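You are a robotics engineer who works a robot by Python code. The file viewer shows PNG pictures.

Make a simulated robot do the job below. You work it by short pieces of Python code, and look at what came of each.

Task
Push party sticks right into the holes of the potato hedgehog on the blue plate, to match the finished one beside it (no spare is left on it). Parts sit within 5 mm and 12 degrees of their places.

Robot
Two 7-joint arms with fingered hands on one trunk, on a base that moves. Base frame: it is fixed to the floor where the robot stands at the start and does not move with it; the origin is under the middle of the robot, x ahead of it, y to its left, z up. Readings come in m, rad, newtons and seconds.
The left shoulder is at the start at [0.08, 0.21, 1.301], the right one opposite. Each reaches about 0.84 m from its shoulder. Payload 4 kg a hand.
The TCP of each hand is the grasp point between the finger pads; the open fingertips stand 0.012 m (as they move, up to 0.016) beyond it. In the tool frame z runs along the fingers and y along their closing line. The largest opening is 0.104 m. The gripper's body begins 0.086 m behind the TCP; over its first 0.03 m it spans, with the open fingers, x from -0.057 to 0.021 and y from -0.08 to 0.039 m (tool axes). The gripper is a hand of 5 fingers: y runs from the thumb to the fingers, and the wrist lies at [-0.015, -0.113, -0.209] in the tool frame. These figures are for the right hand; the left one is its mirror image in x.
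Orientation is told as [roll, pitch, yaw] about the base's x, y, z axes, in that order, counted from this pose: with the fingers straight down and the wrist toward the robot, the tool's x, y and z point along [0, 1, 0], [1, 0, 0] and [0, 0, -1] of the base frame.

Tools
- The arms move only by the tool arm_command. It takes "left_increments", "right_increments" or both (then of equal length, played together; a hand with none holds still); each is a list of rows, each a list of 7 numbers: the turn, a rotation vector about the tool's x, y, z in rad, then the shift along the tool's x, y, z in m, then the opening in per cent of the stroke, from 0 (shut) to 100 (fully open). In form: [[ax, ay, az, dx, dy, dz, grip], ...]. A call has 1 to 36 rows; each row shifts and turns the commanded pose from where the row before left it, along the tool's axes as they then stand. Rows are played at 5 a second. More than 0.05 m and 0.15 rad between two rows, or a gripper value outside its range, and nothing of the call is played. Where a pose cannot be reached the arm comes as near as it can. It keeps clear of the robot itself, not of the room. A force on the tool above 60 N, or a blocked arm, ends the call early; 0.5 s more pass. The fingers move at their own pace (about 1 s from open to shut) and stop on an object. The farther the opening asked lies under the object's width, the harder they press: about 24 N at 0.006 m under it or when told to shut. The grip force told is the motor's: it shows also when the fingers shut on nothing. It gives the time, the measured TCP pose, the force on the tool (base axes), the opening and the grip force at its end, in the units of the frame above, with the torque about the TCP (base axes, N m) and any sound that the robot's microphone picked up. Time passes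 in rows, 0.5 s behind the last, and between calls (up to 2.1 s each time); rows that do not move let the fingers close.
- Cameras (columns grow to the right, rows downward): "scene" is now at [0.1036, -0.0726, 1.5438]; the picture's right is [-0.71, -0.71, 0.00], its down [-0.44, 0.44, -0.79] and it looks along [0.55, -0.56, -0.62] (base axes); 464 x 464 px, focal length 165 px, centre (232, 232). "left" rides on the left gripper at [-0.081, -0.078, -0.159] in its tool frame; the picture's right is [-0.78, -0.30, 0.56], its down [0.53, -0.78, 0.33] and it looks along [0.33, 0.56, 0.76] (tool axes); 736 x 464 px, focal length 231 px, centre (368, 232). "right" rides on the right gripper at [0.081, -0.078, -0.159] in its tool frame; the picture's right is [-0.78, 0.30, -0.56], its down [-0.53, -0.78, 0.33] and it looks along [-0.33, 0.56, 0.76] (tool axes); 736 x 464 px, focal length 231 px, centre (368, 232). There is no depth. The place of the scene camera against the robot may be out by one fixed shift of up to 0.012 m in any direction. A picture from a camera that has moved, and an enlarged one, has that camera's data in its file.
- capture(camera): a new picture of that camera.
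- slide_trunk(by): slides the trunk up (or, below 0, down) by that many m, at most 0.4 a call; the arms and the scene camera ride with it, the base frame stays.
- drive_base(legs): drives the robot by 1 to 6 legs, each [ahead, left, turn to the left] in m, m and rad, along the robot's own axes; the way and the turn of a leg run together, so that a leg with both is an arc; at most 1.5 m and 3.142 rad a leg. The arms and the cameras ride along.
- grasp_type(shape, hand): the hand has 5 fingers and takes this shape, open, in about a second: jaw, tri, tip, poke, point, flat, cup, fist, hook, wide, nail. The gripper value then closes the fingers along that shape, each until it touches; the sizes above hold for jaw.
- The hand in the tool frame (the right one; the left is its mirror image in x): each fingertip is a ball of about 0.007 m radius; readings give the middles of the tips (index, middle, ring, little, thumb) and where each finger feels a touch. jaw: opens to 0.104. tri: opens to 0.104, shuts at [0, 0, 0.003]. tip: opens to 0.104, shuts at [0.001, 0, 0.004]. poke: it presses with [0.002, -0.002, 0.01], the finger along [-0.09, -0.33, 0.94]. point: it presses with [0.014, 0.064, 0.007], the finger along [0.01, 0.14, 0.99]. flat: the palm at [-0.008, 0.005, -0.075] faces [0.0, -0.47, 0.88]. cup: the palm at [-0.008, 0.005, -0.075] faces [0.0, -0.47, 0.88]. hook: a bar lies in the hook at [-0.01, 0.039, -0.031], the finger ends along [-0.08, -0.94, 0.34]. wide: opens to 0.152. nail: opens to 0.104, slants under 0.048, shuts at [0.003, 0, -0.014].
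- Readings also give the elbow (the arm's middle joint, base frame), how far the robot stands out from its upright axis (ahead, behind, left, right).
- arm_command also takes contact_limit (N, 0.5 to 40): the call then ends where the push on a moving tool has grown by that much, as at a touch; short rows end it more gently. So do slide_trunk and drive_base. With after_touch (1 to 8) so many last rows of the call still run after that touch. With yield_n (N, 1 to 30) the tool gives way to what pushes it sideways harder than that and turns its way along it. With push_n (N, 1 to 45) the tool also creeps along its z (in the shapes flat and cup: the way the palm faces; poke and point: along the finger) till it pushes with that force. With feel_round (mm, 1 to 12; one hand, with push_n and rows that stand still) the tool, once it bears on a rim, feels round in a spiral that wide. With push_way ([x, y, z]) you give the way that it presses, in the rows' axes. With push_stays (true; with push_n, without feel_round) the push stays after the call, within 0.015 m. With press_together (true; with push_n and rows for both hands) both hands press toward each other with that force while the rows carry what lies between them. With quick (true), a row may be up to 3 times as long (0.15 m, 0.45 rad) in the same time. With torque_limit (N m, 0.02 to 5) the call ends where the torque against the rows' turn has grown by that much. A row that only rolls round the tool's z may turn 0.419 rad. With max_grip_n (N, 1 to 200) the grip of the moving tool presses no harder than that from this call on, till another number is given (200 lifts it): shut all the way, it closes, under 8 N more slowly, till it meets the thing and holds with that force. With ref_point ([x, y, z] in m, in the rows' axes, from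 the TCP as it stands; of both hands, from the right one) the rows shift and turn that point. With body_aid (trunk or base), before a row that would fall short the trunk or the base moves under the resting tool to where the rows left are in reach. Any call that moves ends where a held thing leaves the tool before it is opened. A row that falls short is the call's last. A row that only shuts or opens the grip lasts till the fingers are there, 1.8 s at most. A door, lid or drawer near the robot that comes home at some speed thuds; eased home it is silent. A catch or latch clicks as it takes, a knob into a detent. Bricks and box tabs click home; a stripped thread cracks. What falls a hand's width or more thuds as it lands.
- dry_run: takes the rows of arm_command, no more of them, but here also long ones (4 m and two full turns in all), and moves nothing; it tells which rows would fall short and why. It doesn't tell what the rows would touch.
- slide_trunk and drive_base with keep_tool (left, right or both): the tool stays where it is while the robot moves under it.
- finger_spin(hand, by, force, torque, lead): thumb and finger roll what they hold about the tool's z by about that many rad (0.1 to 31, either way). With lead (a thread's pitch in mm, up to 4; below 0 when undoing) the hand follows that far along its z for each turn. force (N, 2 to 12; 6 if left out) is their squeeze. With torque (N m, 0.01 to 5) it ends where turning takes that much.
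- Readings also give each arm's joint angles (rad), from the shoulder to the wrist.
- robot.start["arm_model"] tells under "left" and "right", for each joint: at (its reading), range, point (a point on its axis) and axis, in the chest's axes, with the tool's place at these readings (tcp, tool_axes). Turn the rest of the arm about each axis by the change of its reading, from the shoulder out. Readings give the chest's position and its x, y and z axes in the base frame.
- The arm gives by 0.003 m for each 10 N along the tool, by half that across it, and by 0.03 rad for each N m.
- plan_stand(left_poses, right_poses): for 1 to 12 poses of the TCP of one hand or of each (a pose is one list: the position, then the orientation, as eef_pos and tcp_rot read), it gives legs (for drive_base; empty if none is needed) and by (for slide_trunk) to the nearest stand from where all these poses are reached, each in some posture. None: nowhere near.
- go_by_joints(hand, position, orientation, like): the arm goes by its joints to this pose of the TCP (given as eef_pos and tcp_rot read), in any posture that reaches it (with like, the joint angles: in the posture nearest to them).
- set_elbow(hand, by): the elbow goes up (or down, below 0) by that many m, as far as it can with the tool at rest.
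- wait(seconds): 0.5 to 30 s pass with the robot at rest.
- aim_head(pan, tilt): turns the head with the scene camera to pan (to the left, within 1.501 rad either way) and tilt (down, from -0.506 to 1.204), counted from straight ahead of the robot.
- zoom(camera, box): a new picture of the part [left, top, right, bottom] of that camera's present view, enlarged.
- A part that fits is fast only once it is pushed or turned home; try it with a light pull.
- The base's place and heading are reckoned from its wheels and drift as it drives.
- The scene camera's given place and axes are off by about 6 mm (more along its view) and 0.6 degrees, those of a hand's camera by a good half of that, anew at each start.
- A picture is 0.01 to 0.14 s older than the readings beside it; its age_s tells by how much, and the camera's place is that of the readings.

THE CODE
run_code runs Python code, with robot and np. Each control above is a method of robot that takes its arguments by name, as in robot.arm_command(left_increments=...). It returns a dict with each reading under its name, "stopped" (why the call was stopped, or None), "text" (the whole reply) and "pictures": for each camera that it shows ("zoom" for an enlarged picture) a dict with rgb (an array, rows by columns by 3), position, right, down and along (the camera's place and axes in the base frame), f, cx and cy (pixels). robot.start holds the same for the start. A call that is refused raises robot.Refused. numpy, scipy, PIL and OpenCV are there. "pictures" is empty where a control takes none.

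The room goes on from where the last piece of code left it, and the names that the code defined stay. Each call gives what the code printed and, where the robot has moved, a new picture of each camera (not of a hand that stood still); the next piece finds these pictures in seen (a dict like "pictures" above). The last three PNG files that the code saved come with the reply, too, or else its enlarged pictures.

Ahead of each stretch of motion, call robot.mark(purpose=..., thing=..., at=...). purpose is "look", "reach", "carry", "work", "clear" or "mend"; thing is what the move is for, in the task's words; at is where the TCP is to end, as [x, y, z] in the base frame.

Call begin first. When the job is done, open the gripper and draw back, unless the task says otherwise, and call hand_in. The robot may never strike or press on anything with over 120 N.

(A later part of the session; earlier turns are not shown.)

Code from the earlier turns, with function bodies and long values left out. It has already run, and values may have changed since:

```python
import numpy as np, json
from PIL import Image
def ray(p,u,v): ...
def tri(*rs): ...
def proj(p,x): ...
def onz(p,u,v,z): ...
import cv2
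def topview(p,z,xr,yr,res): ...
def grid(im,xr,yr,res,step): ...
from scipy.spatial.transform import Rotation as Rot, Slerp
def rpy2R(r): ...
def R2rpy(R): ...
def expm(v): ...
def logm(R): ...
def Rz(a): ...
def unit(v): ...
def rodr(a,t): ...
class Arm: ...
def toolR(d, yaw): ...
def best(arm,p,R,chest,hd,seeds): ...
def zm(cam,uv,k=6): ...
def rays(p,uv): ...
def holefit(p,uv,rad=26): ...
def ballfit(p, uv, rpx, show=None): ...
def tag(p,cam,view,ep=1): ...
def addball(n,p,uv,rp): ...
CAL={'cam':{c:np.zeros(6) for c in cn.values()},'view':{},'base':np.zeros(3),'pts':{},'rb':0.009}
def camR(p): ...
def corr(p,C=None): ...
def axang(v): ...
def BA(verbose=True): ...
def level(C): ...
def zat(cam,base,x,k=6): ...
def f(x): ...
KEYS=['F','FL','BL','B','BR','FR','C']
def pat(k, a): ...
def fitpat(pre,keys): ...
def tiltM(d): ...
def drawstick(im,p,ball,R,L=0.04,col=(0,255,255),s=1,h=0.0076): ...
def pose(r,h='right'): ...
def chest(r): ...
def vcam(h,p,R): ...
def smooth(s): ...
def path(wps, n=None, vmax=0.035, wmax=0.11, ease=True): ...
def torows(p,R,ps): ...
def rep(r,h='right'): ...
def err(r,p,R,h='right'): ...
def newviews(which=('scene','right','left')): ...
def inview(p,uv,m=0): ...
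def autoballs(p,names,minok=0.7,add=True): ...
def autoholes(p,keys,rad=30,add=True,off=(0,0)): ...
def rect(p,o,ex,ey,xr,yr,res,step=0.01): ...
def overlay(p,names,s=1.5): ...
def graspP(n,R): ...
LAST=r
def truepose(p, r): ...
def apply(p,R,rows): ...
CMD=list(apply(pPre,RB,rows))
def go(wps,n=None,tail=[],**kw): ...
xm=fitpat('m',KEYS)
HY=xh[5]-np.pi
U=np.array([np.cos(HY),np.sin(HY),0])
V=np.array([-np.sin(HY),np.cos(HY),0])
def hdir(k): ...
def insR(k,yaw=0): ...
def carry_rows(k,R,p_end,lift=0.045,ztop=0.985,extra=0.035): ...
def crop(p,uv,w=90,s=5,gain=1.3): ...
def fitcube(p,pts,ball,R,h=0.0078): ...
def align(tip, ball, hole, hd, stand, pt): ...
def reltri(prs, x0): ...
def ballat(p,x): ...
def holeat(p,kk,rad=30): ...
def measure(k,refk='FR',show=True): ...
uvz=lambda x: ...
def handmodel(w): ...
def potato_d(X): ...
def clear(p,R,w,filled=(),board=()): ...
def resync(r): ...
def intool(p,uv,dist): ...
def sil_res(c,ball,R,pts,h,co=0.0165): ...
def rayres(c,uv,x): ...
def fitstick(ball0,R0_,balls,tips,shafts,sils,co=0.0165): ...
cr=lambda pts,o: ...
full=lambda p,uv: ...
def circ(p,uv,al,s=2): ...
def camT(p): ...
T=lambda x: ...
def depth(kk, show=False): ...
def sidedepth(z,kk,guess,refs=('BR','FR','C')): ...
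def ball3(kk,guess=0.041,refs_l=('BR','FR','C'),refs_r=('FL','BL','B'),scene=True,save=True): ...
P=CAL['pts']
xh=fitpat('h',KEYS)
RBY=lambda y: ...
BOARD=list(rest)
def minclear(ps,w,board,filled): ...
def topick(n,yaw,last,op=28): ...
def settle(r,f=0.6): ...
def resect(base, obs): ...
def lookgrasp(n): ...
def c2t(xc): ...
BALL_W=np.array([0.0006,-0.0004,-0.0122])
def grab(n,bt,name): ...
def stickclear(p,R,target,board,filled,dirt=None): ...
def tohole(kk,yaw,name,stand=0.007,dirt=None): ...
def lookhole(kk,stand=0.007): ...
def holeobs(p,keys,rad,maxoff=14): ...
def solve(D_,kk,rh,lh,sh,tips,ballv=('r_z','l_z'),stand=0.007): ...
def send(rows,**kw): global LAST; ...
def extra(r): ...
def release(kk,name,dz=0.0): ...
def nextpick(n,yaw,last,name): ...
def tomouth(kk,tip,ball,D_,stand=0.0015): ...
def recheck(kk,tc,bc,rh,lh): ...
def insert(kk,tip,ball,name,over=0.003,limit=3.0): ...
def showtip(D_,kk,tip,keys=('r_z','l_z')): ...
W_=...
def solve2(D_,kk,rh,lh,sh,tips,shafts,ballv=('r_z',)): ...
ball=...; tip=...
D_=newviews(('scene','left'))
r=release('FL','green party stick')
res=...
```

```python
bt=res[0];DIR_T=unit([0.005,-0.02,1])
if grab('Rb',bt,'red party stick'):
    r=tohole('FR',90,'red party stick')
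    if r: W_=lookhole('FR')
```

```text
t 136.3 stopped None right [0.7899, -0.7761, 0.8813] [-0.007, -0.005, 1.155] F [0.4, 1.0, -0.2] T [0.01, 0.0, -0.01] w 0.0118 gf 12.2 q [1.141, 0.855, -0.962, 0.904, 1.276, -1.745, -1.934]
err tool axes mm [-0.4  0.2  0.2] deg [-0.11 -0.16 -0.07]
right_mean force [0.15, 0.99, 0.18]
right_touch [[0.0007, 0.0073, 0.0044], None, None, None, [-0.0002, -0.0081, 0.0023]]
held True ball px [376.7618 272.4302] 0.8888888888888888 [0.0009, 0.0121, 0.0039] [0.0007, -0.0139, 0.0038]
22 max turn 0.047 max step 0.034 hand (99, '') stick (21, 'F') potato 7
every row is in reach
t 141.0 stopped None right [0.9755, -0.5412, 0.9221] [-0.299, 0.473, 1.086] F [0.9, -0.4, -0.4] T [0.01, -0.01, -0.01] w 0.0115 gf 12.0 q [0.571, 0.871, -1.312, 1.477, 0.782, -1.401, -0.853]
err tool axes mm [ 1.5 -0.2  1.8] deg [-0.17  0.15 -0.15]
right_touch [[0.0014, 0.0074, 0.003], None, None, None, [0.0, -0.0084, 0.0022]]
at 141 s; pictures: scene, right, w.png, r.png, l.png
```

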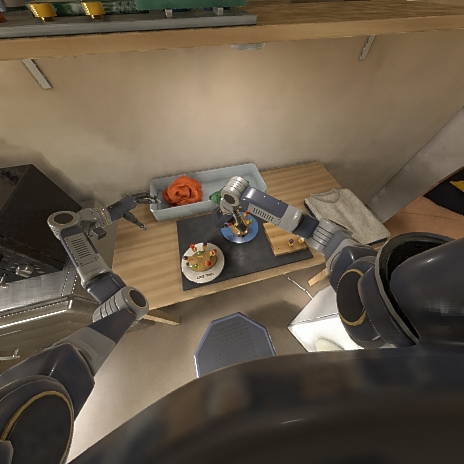

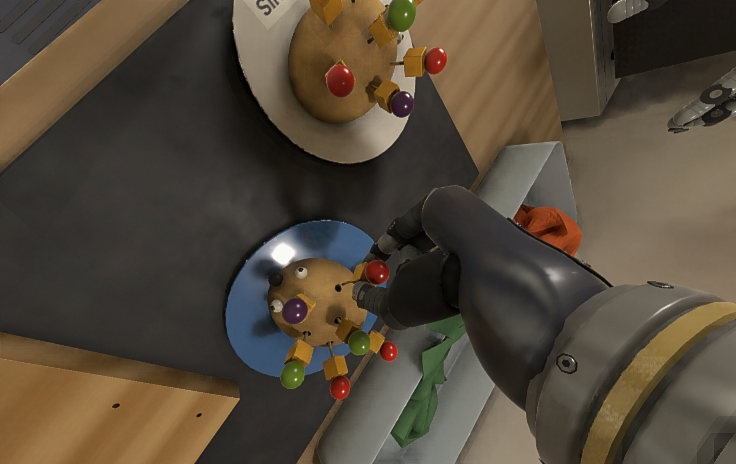

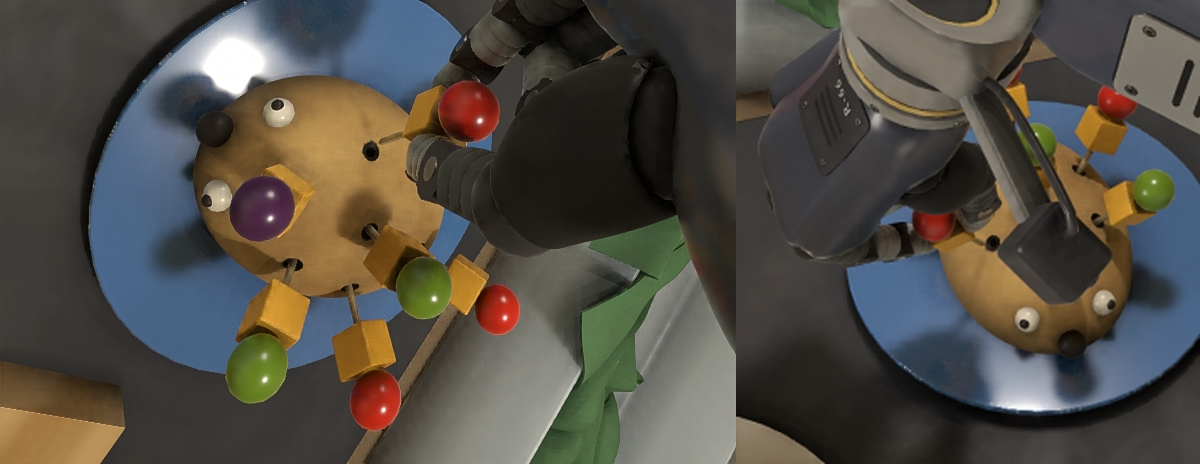

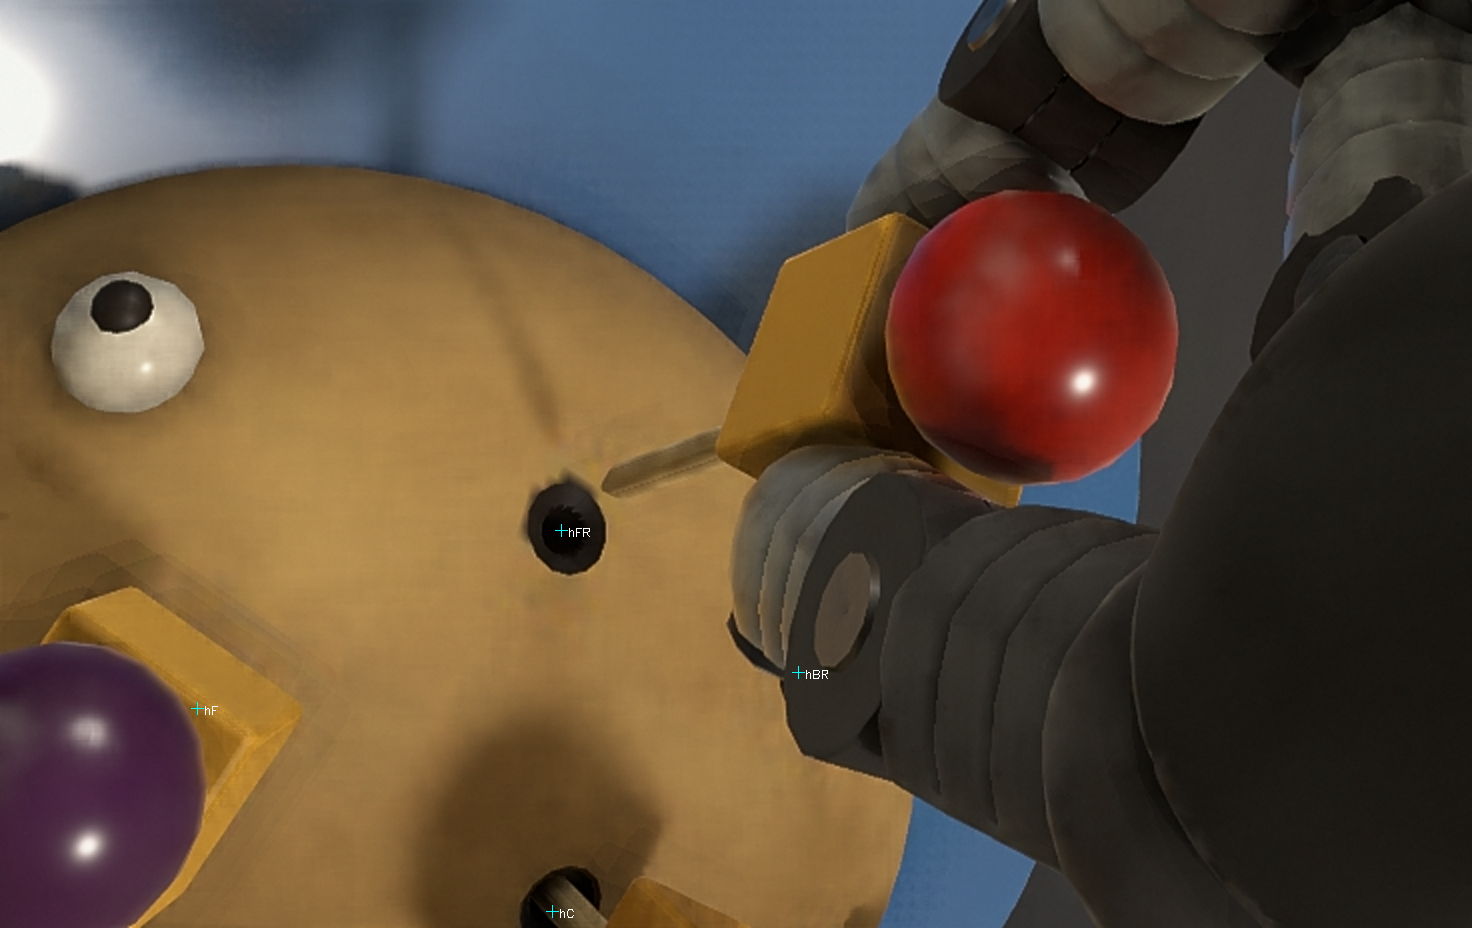

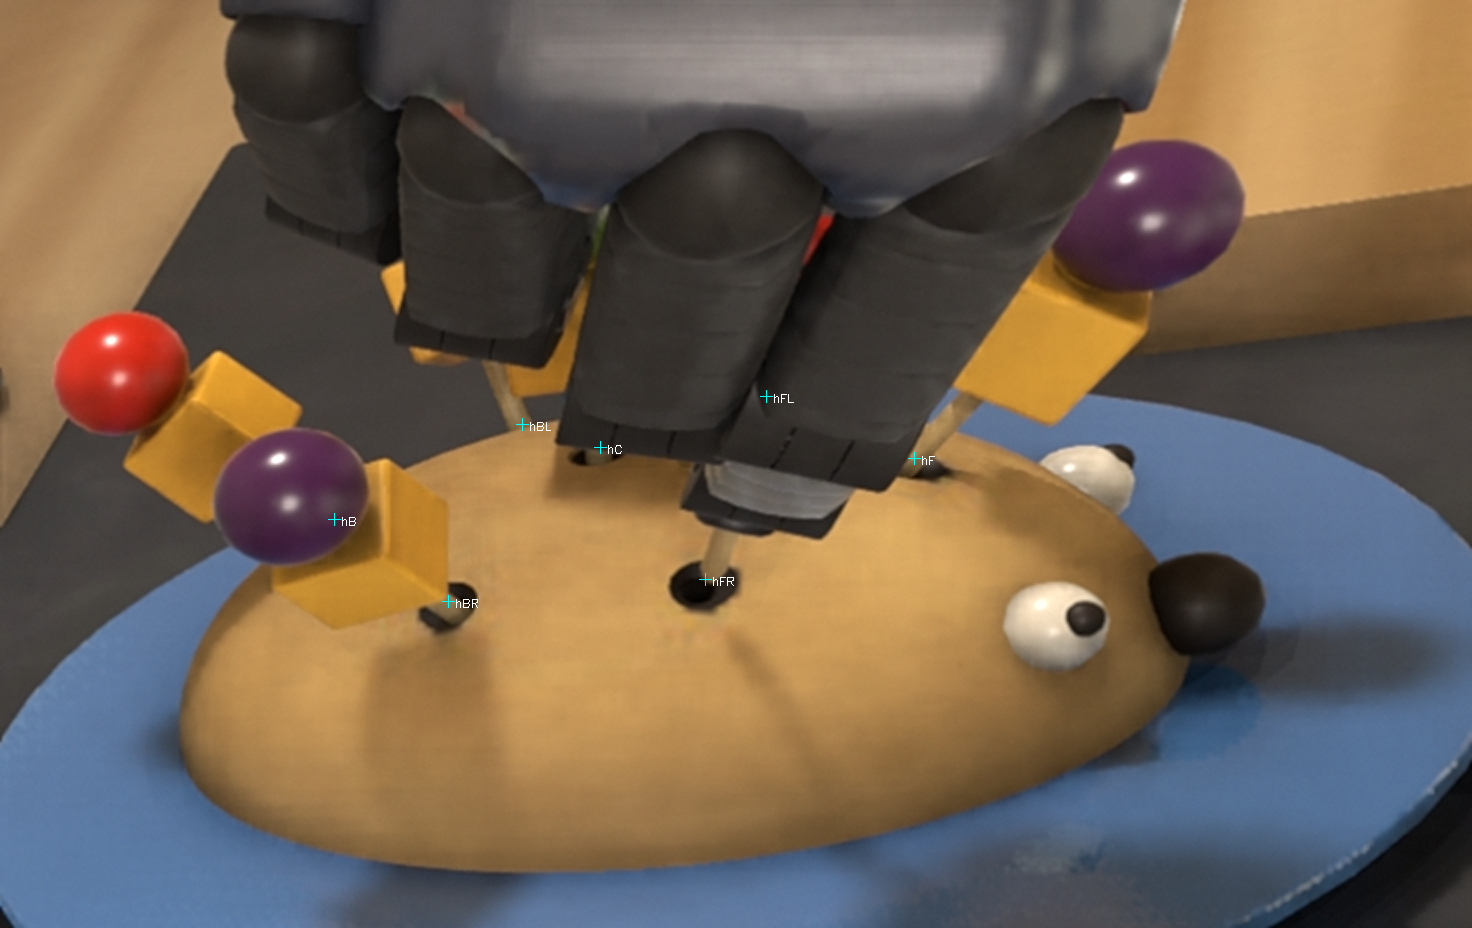

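```python
tip,ball=solve2(W_,'FR',['FR'],['FR'],['FR'],{'r_z':(301,244.5),'l_z':(355.5,291.5)},{},ballv=('r_z','s_z'))
ims=[]
for a in('r_z','l_z','s_z'):
    q=proj(corr(W_[a]),tip);im,o_=crop(W_[a],q,35,8,1.3);cv2.drawMarker(im,tuple(((q-o_[:2])*8).astype(int)),(0,255,255),0,12,1)
    qh=proj(corr(W_[a]),P['hFR']);cv2.drawMarker(im,tuple(((qh-o_[:2])*8).astype(int)),(255,0,255),1,12,1);ims.append(im)
Image.fromarray(np.hstack(ims)).save('tip.png')
```

```text
56r FR [ 0.9 -0.7] (16.1, 20.0)
   56r FR [ 2.2 -1.8] (39.4, 47.7)
nose [ 0.8307 -1.5215] 0.9333333333333333
right 0.6 3 [-0.0003  0.0003  0.0002 -0.0002 -0.0008 -0.0015]
   56l FR [-1.1  4. ] (24.3, 35.6)
left 0.2
scene 0.0
tri tip [ 2.26 -0.43 -5.27] [0.0001, 0.0001]
fit cost 15.8 h 0.0073 L 0.0618 co 0.0165 tip sd uvz [0.1944 0.2051 0.2405]
tip rel hole [ 2.27 -0.46 -5.44] ball [ -0.56  -0.97 -67.19] [0.78, 0.51]
in tool: ball [ -0.21  -0.88 -11.72] tip [-0.69  0.62 50.08]
at 141 s; pictures: tip.png
```

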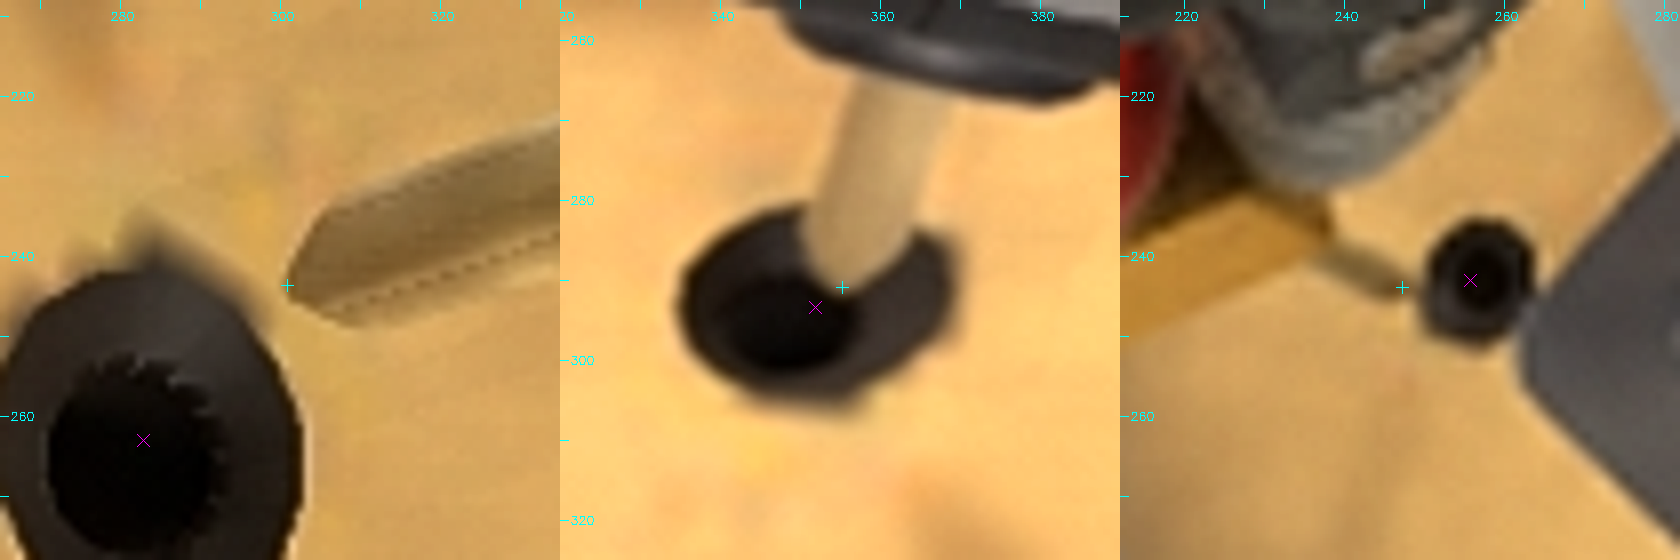

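```python
r=insert('FR',tip,ball,'red party stick',over=0.003,limit=2.5)
D_=newviews(('scene','right'));z=zat('scene',D_['s'],P['hFR']+hdir('FR')*0.02,10);z2=zat('right',D_['r'],P['hFR']+hdir('FR')*0.02,4)
```

```text
t 144.1 stopped stopped in row 12 (right hand): the force on the tool changed by as much as was asked; the commanded pose now lies on the row's line, as far along as the tool got right [0.9772, -0.5561, 0.8994] [-0.304, 0.519, 1.062] F [0.4, 1.1, 0.2] T [0.05, -0.02, 0.0] w 0.0112 gf 11.7 q [0.564, 0.857, -1.335, 1.407, 0.737, -1.367, -0.867]
err tool axes mm [ 0.9 -0.2 -1.9] deg [ 0.19 -0.05  0.31]
right_touch [[0.0011, 0.0085, 0.0041], None, None, None, [0.0001, -0.0079, 0.0029]]
went [-0.1  0.5 27.2] of 26.9 F [ 0.9  0.1 -0.7]
at 144 s; pictures: scene, right, 371_zoom.png, 372_zoom.png
```

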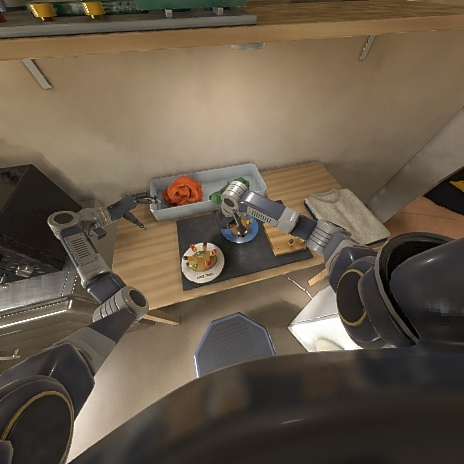

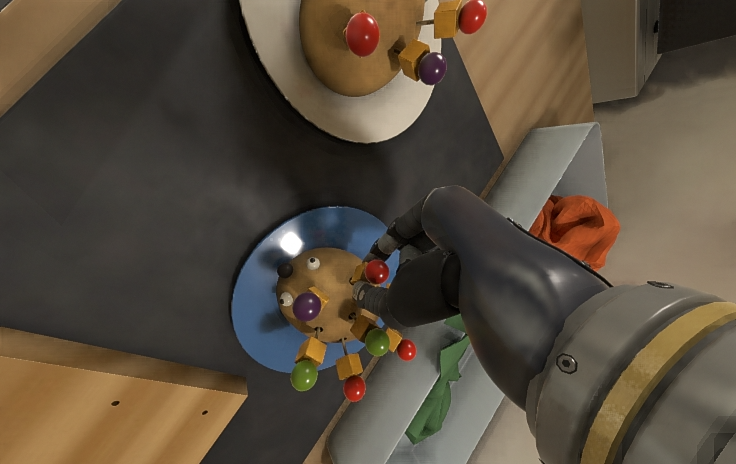

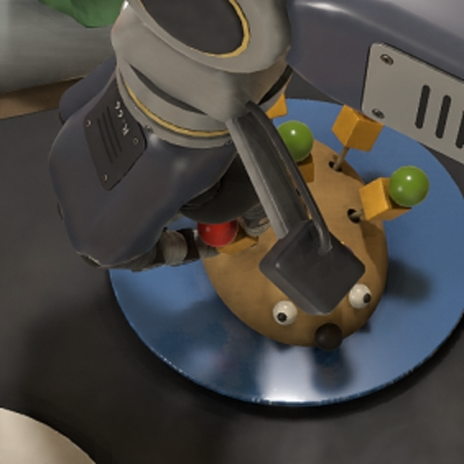

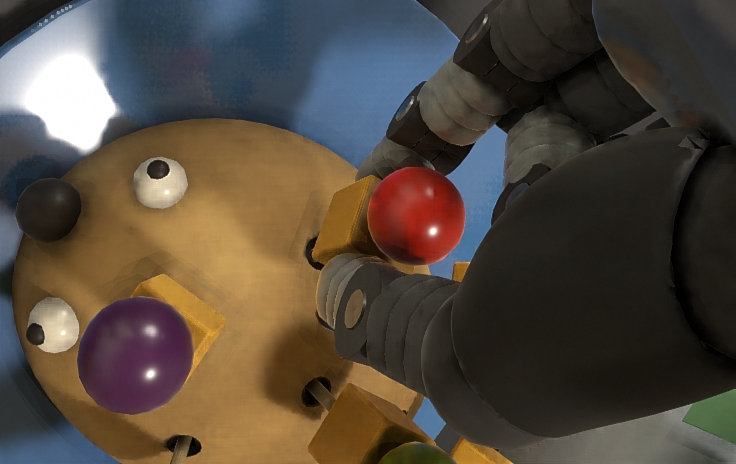

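```python
r=release('FR','red party stick');print(r['right_width'])
p0,Rr=CMD;up=-Rr[:,2];Re=RBY(35);pe=np.r_[(P['hC']-0.09*U-0.17*V)[:2],1.03];sl=Slerp([0,1],Rot.from_matrix([Rr,Re]))
out=[(p0+up*z,Rr,26) for z in(0.005,0.016,0.032)]
p1=p0+up*0.06;mid=(p1+pe)/2;mid[2]=1.025
ps=out+path([(out[-1][0],Rr,26),(p1,sl(0.05).as_matrix(),26),(mid,sl(0.55).as_matrix(),60),(pe,Re,100)],vmax=0.033,wmax=0.11)
rows=torows(p0,Rr,ps)
cl=[min([(v[0],a) for a,v in clear(p,R,g*0.00104,filled=[j for j in KEYS if j!='FR' or i>2],board=BOARD).items() if a!='plate'] or [(99,'')]) for i,(p,R,g) in enumerate(ps)]
print(len(rows),np.linalg.norm(np.array(rows)[:,:3],axis=1).max(),np.linalg.norm(np.array(rows)[:,3:6],axis=1).max(),cl)
dr=robot.dry_run(right_increments=rows)['text'].split('\n')[0];print(dr)
if r['right_width']>0.022 and dr.startswith('every row') and min(cl)[0]>=5:
    robot.mark(purpose='clear',thing='potato hedgehog',at=pe.round(4).tolist())
    r=send(rows);settle(r)
    X=newviews();x=P['hC']+[0,0,0.015]
    X['r_z']=zat('right',X['r'],x,3);X['l_z']=zat('left',X['l'],x,5);X['s_z']=zat('scene',X['s'],x,9)
    for a in('r_z','l_z','s_z'): Image.fromarray(cv2.resize(X[a]['rgb'],None,fx=1.6,fy=1.6,interpolation=cv2.INTER_CUBIC)).save(a+'.png')
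```

```text
t 145.6 stopped None right [0.9772, -0.5567, 0.899] [-0.304, 0.519, 1.062] F [0.6, -0.2, 0.4] T [0.0, 0.02, 0.0] w 0.0266 gf 0.0 q [0.562, 0.855, -1.337, 1.403, 0.737, -1.365, -0.867]
err tool axes mm [-0.1 -0.3  0.7] deg [0. 0. 0.]
right_mean force [-0.04, 0.43, 0.22]
0.0266
17 0.10201671350372461 0.031327052635291765 [(12, 'C'), (19, 'C'), (99, ''), (21, 'FR'), (99, ''), (99, ''), (99, ''), (99, ''), (99, ''), (99, ''), (99, ''), (99, ''), (99, ''), (99, ''), (99, ''), (99, ''), (99, '')]
every row is in reach
t 149.5 stopped None right [0.8331, -0.7212, 1.0292] [0.004, 0.007, 0.195] F [-0.3, 0.1, -0.2] T [0.01, 0.0, 0.02] w 0.0988 gf 0.0 q [1.271, 0.689, -0.841, 1.742, 1.033, -1.651, -0.618]
err tool axes mm [-1.9  2.   0.8] deg [ 0.4   0.23 -0.16]
at 150 s; pictures: scene, right, r_z.png, l_z.png, s_z.png
```

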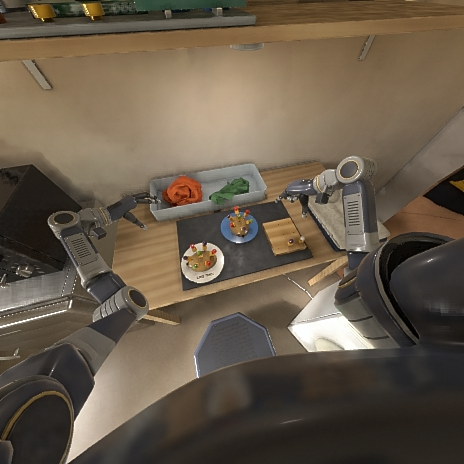

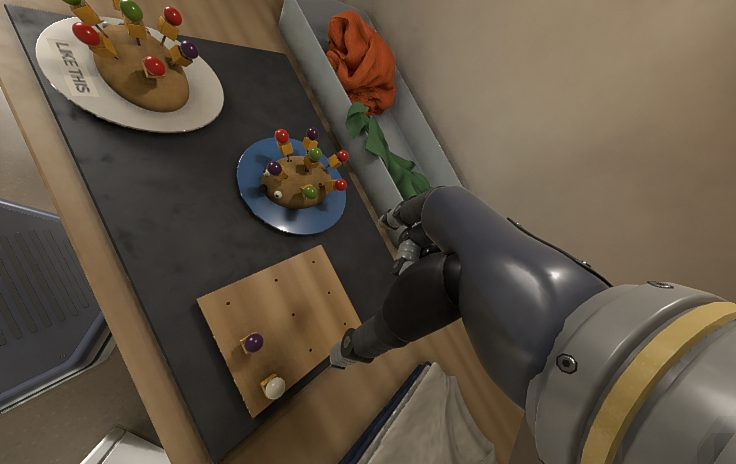

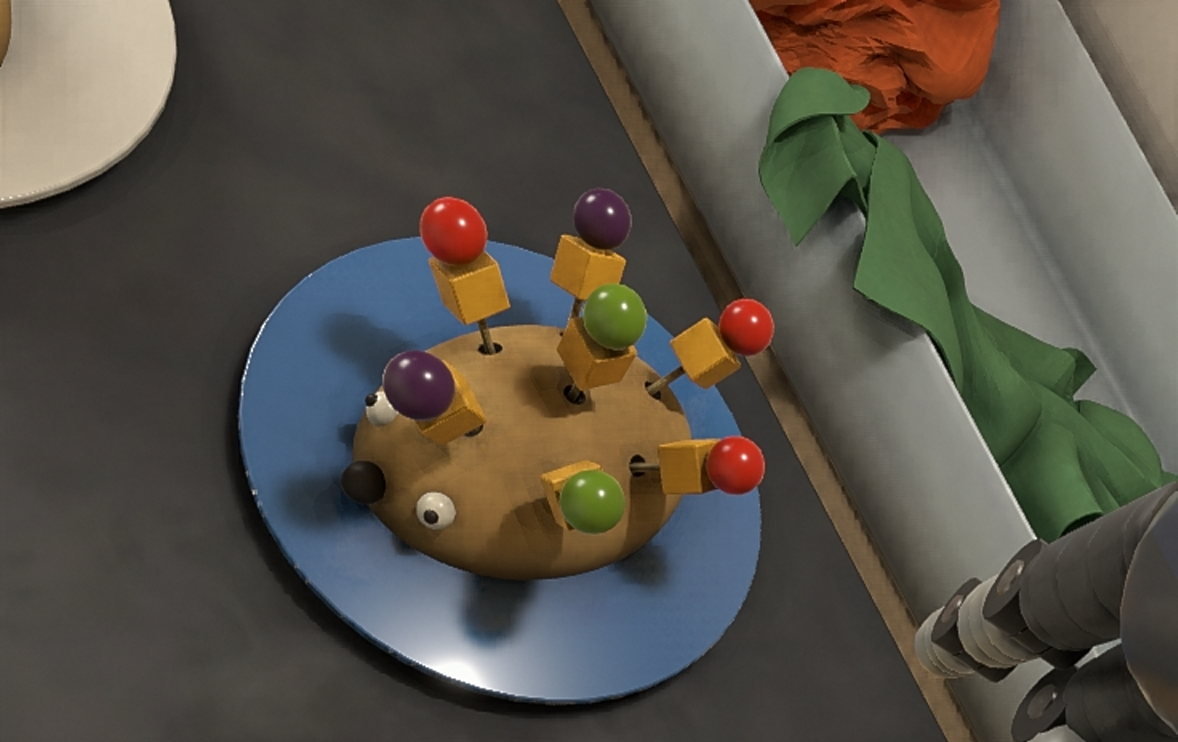

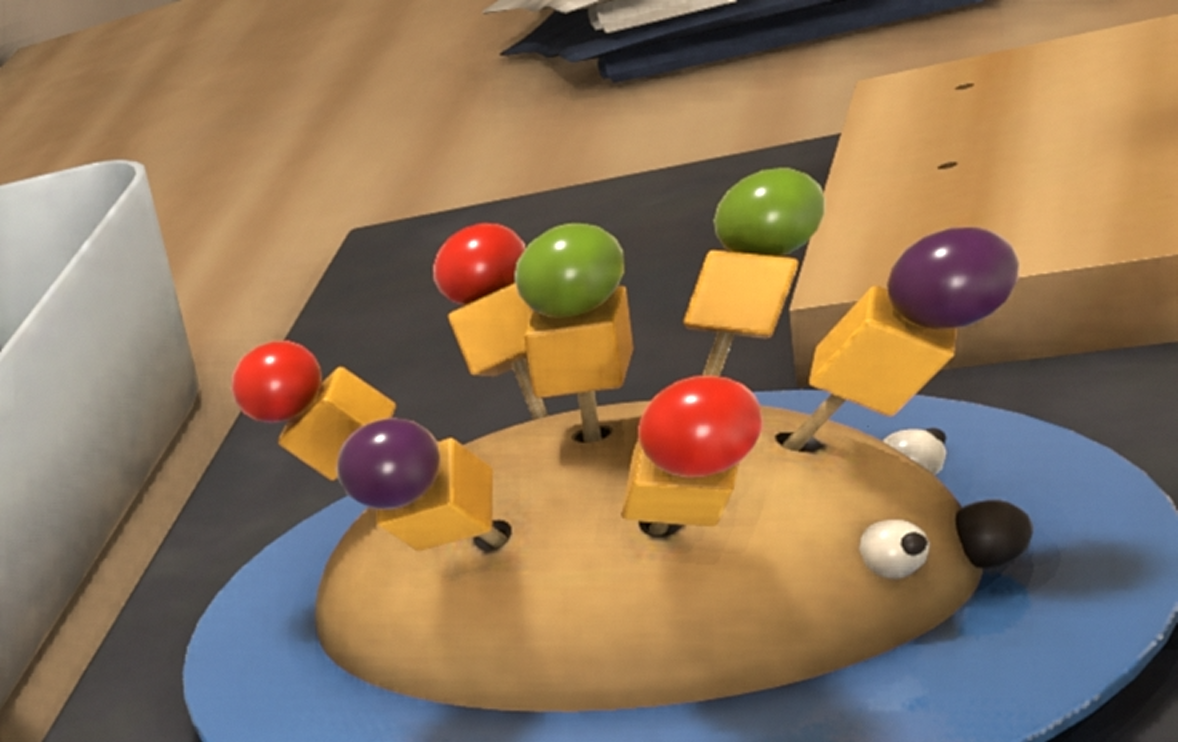

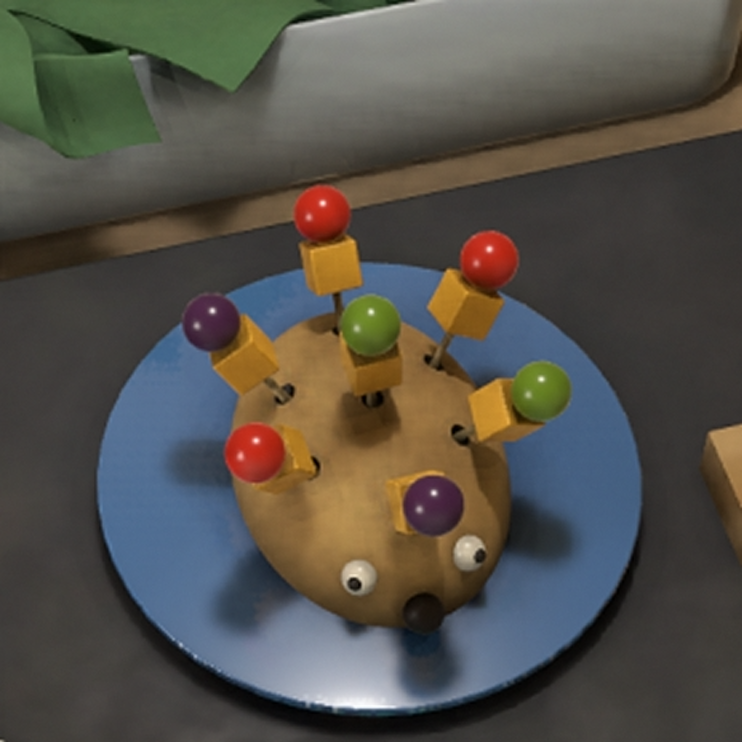

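```python
X['r_z']=zat('right',X['r'],x,4.5);X['s_z']=zat('scene',X['s'],x,12)
X['r_ref']=zat('right',X['r'],P['mB'],3);X['s_ref']=zat('scene',X['s'],P['mC'],8);X['l_ref']=zat('left',X['l'],P['mC'],3);X['r_bd']=zat('right',X['r'],(P['W']+P['Pc'])/2,4);X['l_bd']=zat('left',X['l'],(P['W']+P['Pc'])/2,5);X['s_bd']=zat('scene',X['s'],P['Pc'],9)
for c in 'rls':
    o=[];p=X[c+'_z'];cc_=corr(p);w=P['nose']-cc_['position'];b=ballfit(p,proj(cc_,P['nose']),p['f']*0.0063/np.linalg.norm(w)/(unit(w)@cc_['along']));b=ballfit(p,b[0],p['f']*0.0063/np.linalg.norm(w)/(unit(w)@cc_['along']))
    o.append(('nose',p,b[0]));print(c,'nose',(b[0]-proj(cc_,P['nose'])).round(1),round(b[2],2))
    for key,names in((c+'_ref',['m'+j for j in KEYS]),(c+'_bd',['W','Pc'])):
        p=X[key];cc_=corr(p)
        for n in names:
            w=P[n]-cc_['position']
            if not inview(p,proj(cc_,P[n]),40): continue
            b=ballat(p,P[n])
            if b[2]>0.75 and abs(np.sin(b[1])*np.linalg.norm(w)-0.0092)<0.0005: o.append((n,p,b[0]))
    print(c,len(o),resect(X[c],o).cost.round(1))
FIN={}
for kk in KEYS:
    nom=P['h'+kk]+hdir(kk)*0.0405;rs=[];oks=[]
    for c in 'rls':
        b=ballat(X[c+'_z'],nom-[0,0,0.001]);oks.append(round(b[2],2))
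        if b[2]>0.6: rs.append(ray(corr(X[c+'_z']),*b[0]))
    y,e=tri(*rs);FIN[kk]=y;dl=insR(kk).T@(y-P['h'+kk])*1000
    mod=P['hC']+Rz(xh[5]-xm[5])@(P['m'+kk]-P['mC'])+[0,0,P['mC'][2]-P['hC'][2]]
    print(kk,'out %.1f mm'%-dl[2],'side %.1f mm'%np.hypot(*dl[:2]),'lean %.1f deg'%np.degrees(np.hypot(*dl[:2])/50),'vs model ball %.1f mm'%(1000*np.linalg.norm(y-mod)),oks,e)
for a,s in(('r_z',2),('l_z',2),('s_z',2.5)):
    im=cv2.resize(X[a]['rgb'],None,fx=s,fy=s,interpolation=cv2.INTER_CUBIC)
    for kk in KEYS:
        dd=unit(FIN[kk]-(P['h'+kk]-hdir(kk)*0.01));drawstick(im,corr(X[a]),FIN[kk],tiltM(dd)@Rz(HY),s=s)
    Image.fromarray(im).save(a+'.png')
```

```text
r nose [ 1.9 -2.9] 0.74
r 7 4.8
l nose [-4.1  1.1] 0.76
l 7 2.0
s nose [0.5 1.3] 0.86
s 10 1.2
F out 40.1 mm side 3.0 mm lean 3.4 deg vs model ball 3.1 mm [0.86, 1.0, 0.99] [0.0001, 0.0002, 0.0002]
FL out 40.4 mm side 2.4 mm lean 2.7 deg vs model ball 2.7 mm [0.82, 0.8, 0.81] [0.0002, 0.0001, 0.0001]
BL out 40.7 mm side 2.5 mm lean 2.8 deg vs model ball 2.5 mm [0.73, 0.66, 0.92] [0.0, 0.0, 0.0]
B out 40.2 mm side 2.2 mm lean 2.5 deg vs model ball 2.5 mm [0.9, 0.91, 0.7] [0.0004, 0.0006, 0.0001]
BR out 40.3 mm side 2.8 mm lean 3.2 deg vs model ball 3.0 mm [0.86, 0.74, 0.82] [0.0005, 0.0003, 0.0002]
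FR out 40.6 mm side 2.5 mm lean 2.9 deg vs model ball 2.5 mm [0.97, 0.91, 0.84] [0.0002, 0.0002, 0.0]
C out 40.4 mm side 2.5 mm lean 2.8 deg vs model ball 2.5 mm [0.82, 0.97, 0.77] [0.0003, 0.0002, 0.0001]
at 150 s; pictures: r_z.png, l_z.png, s_z.png
```

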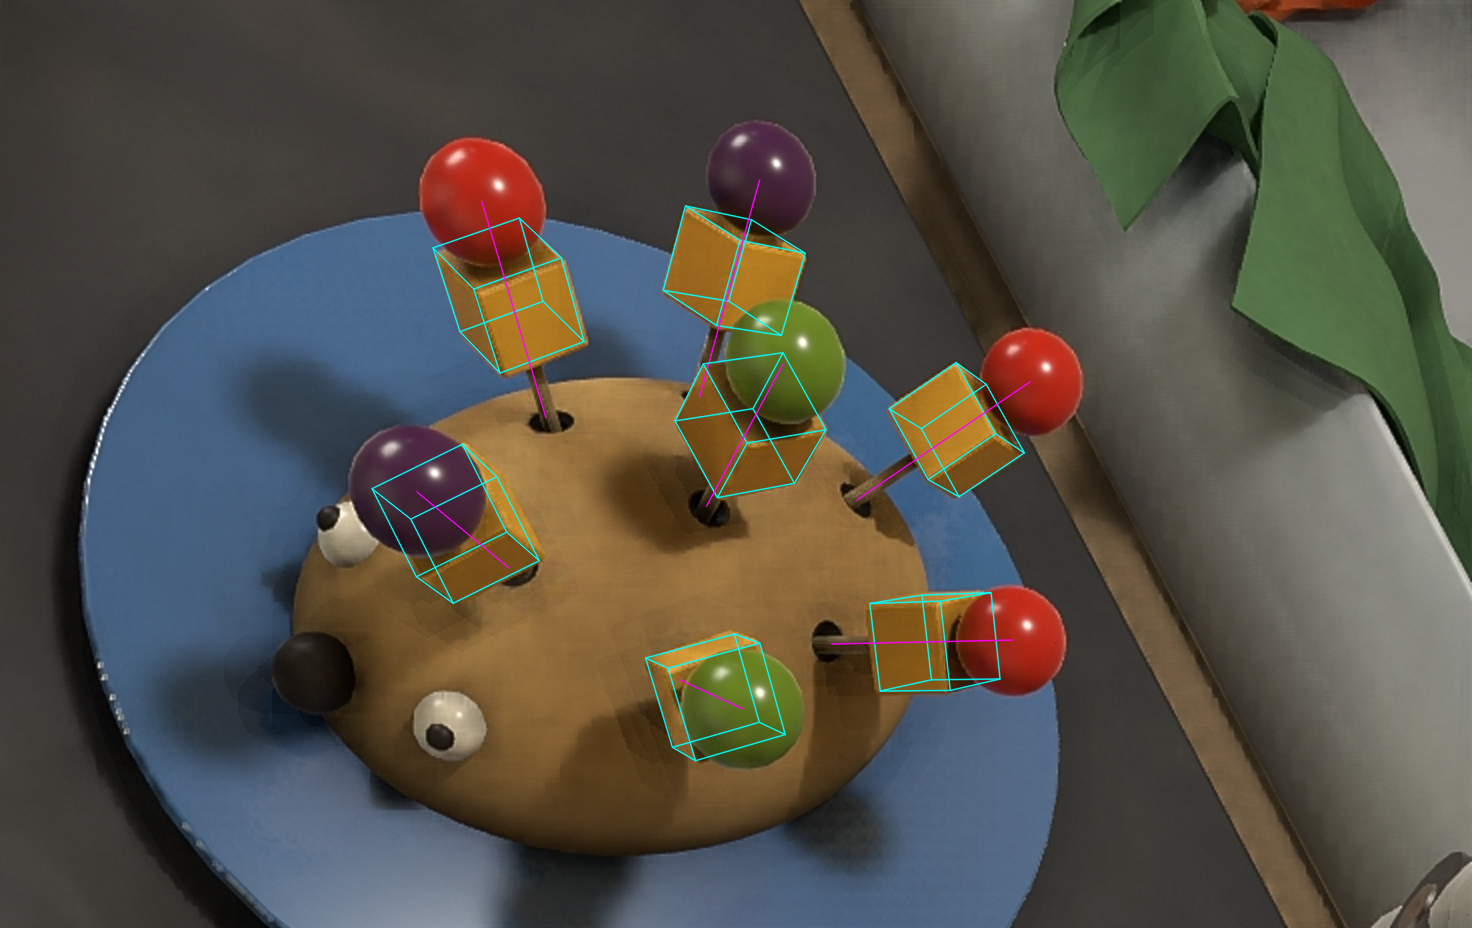

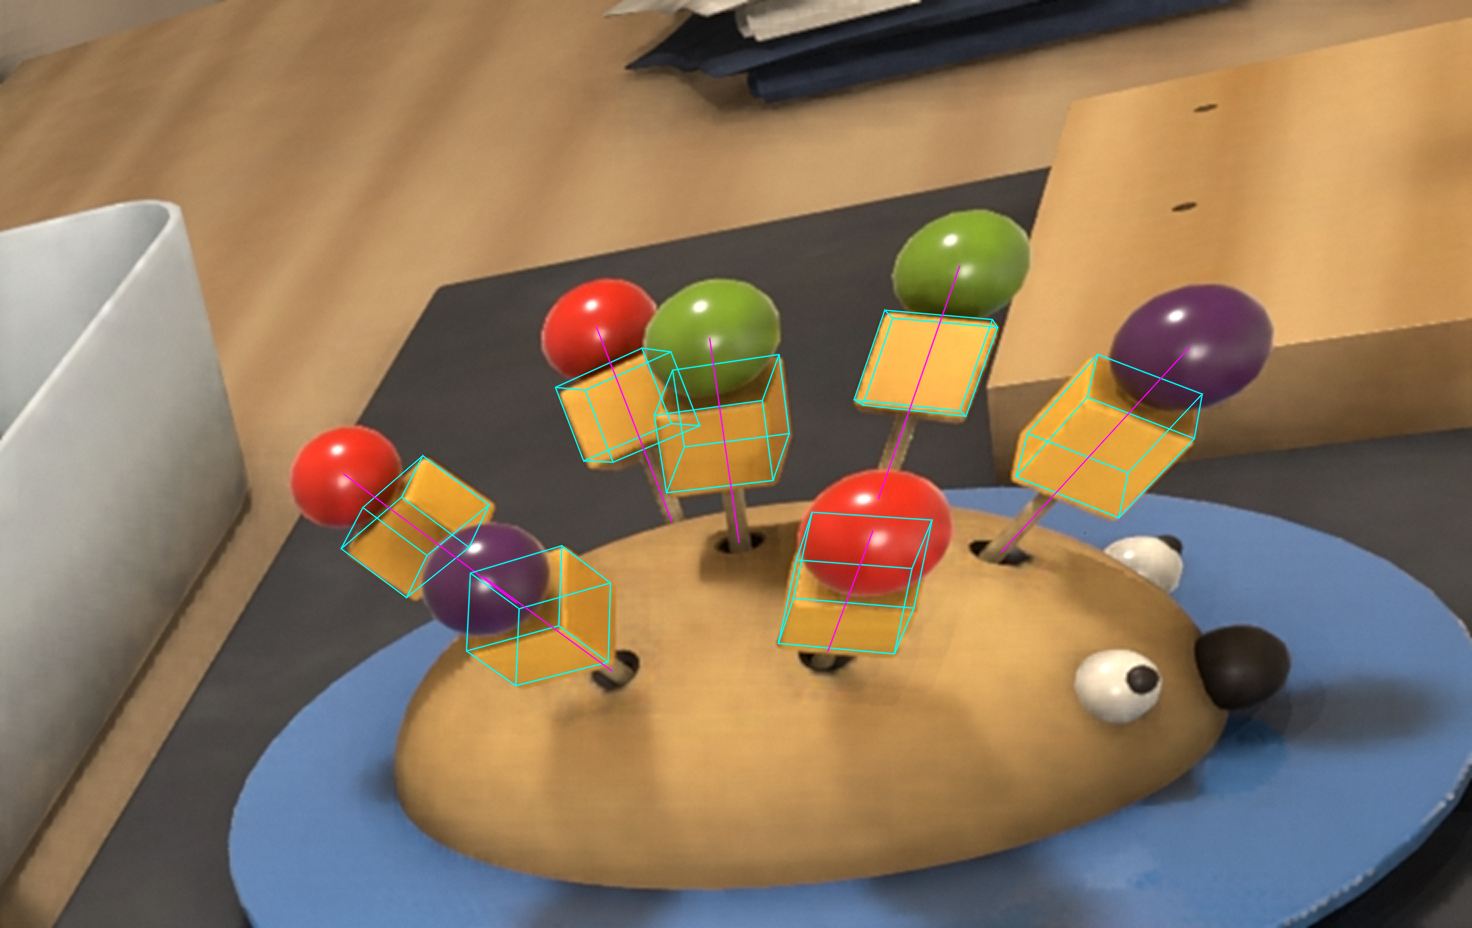

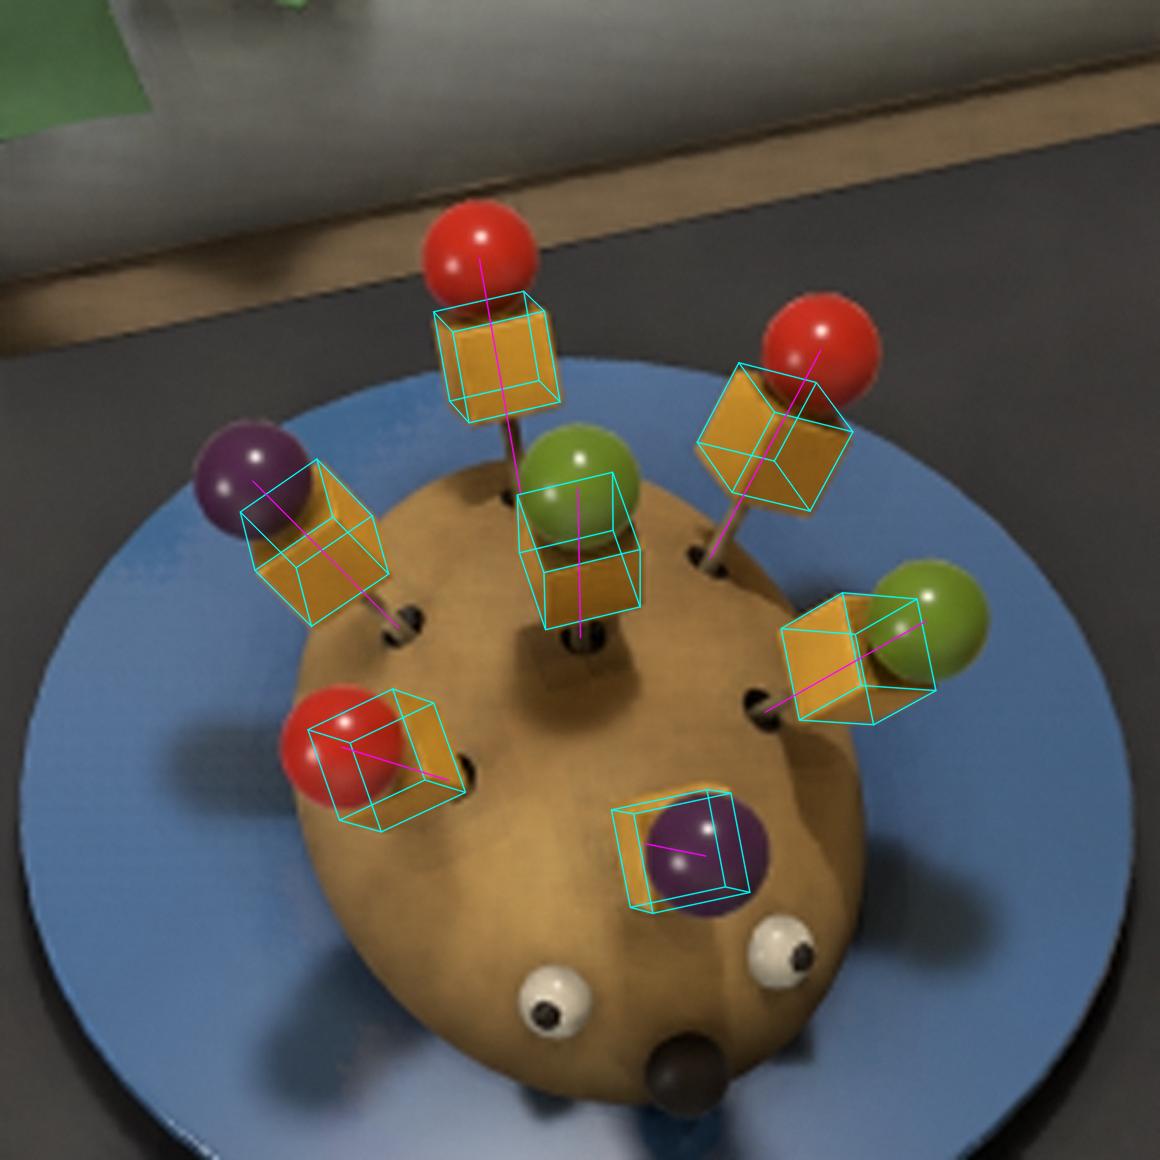

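Request:
hand_in()

```text
Handed in.
```

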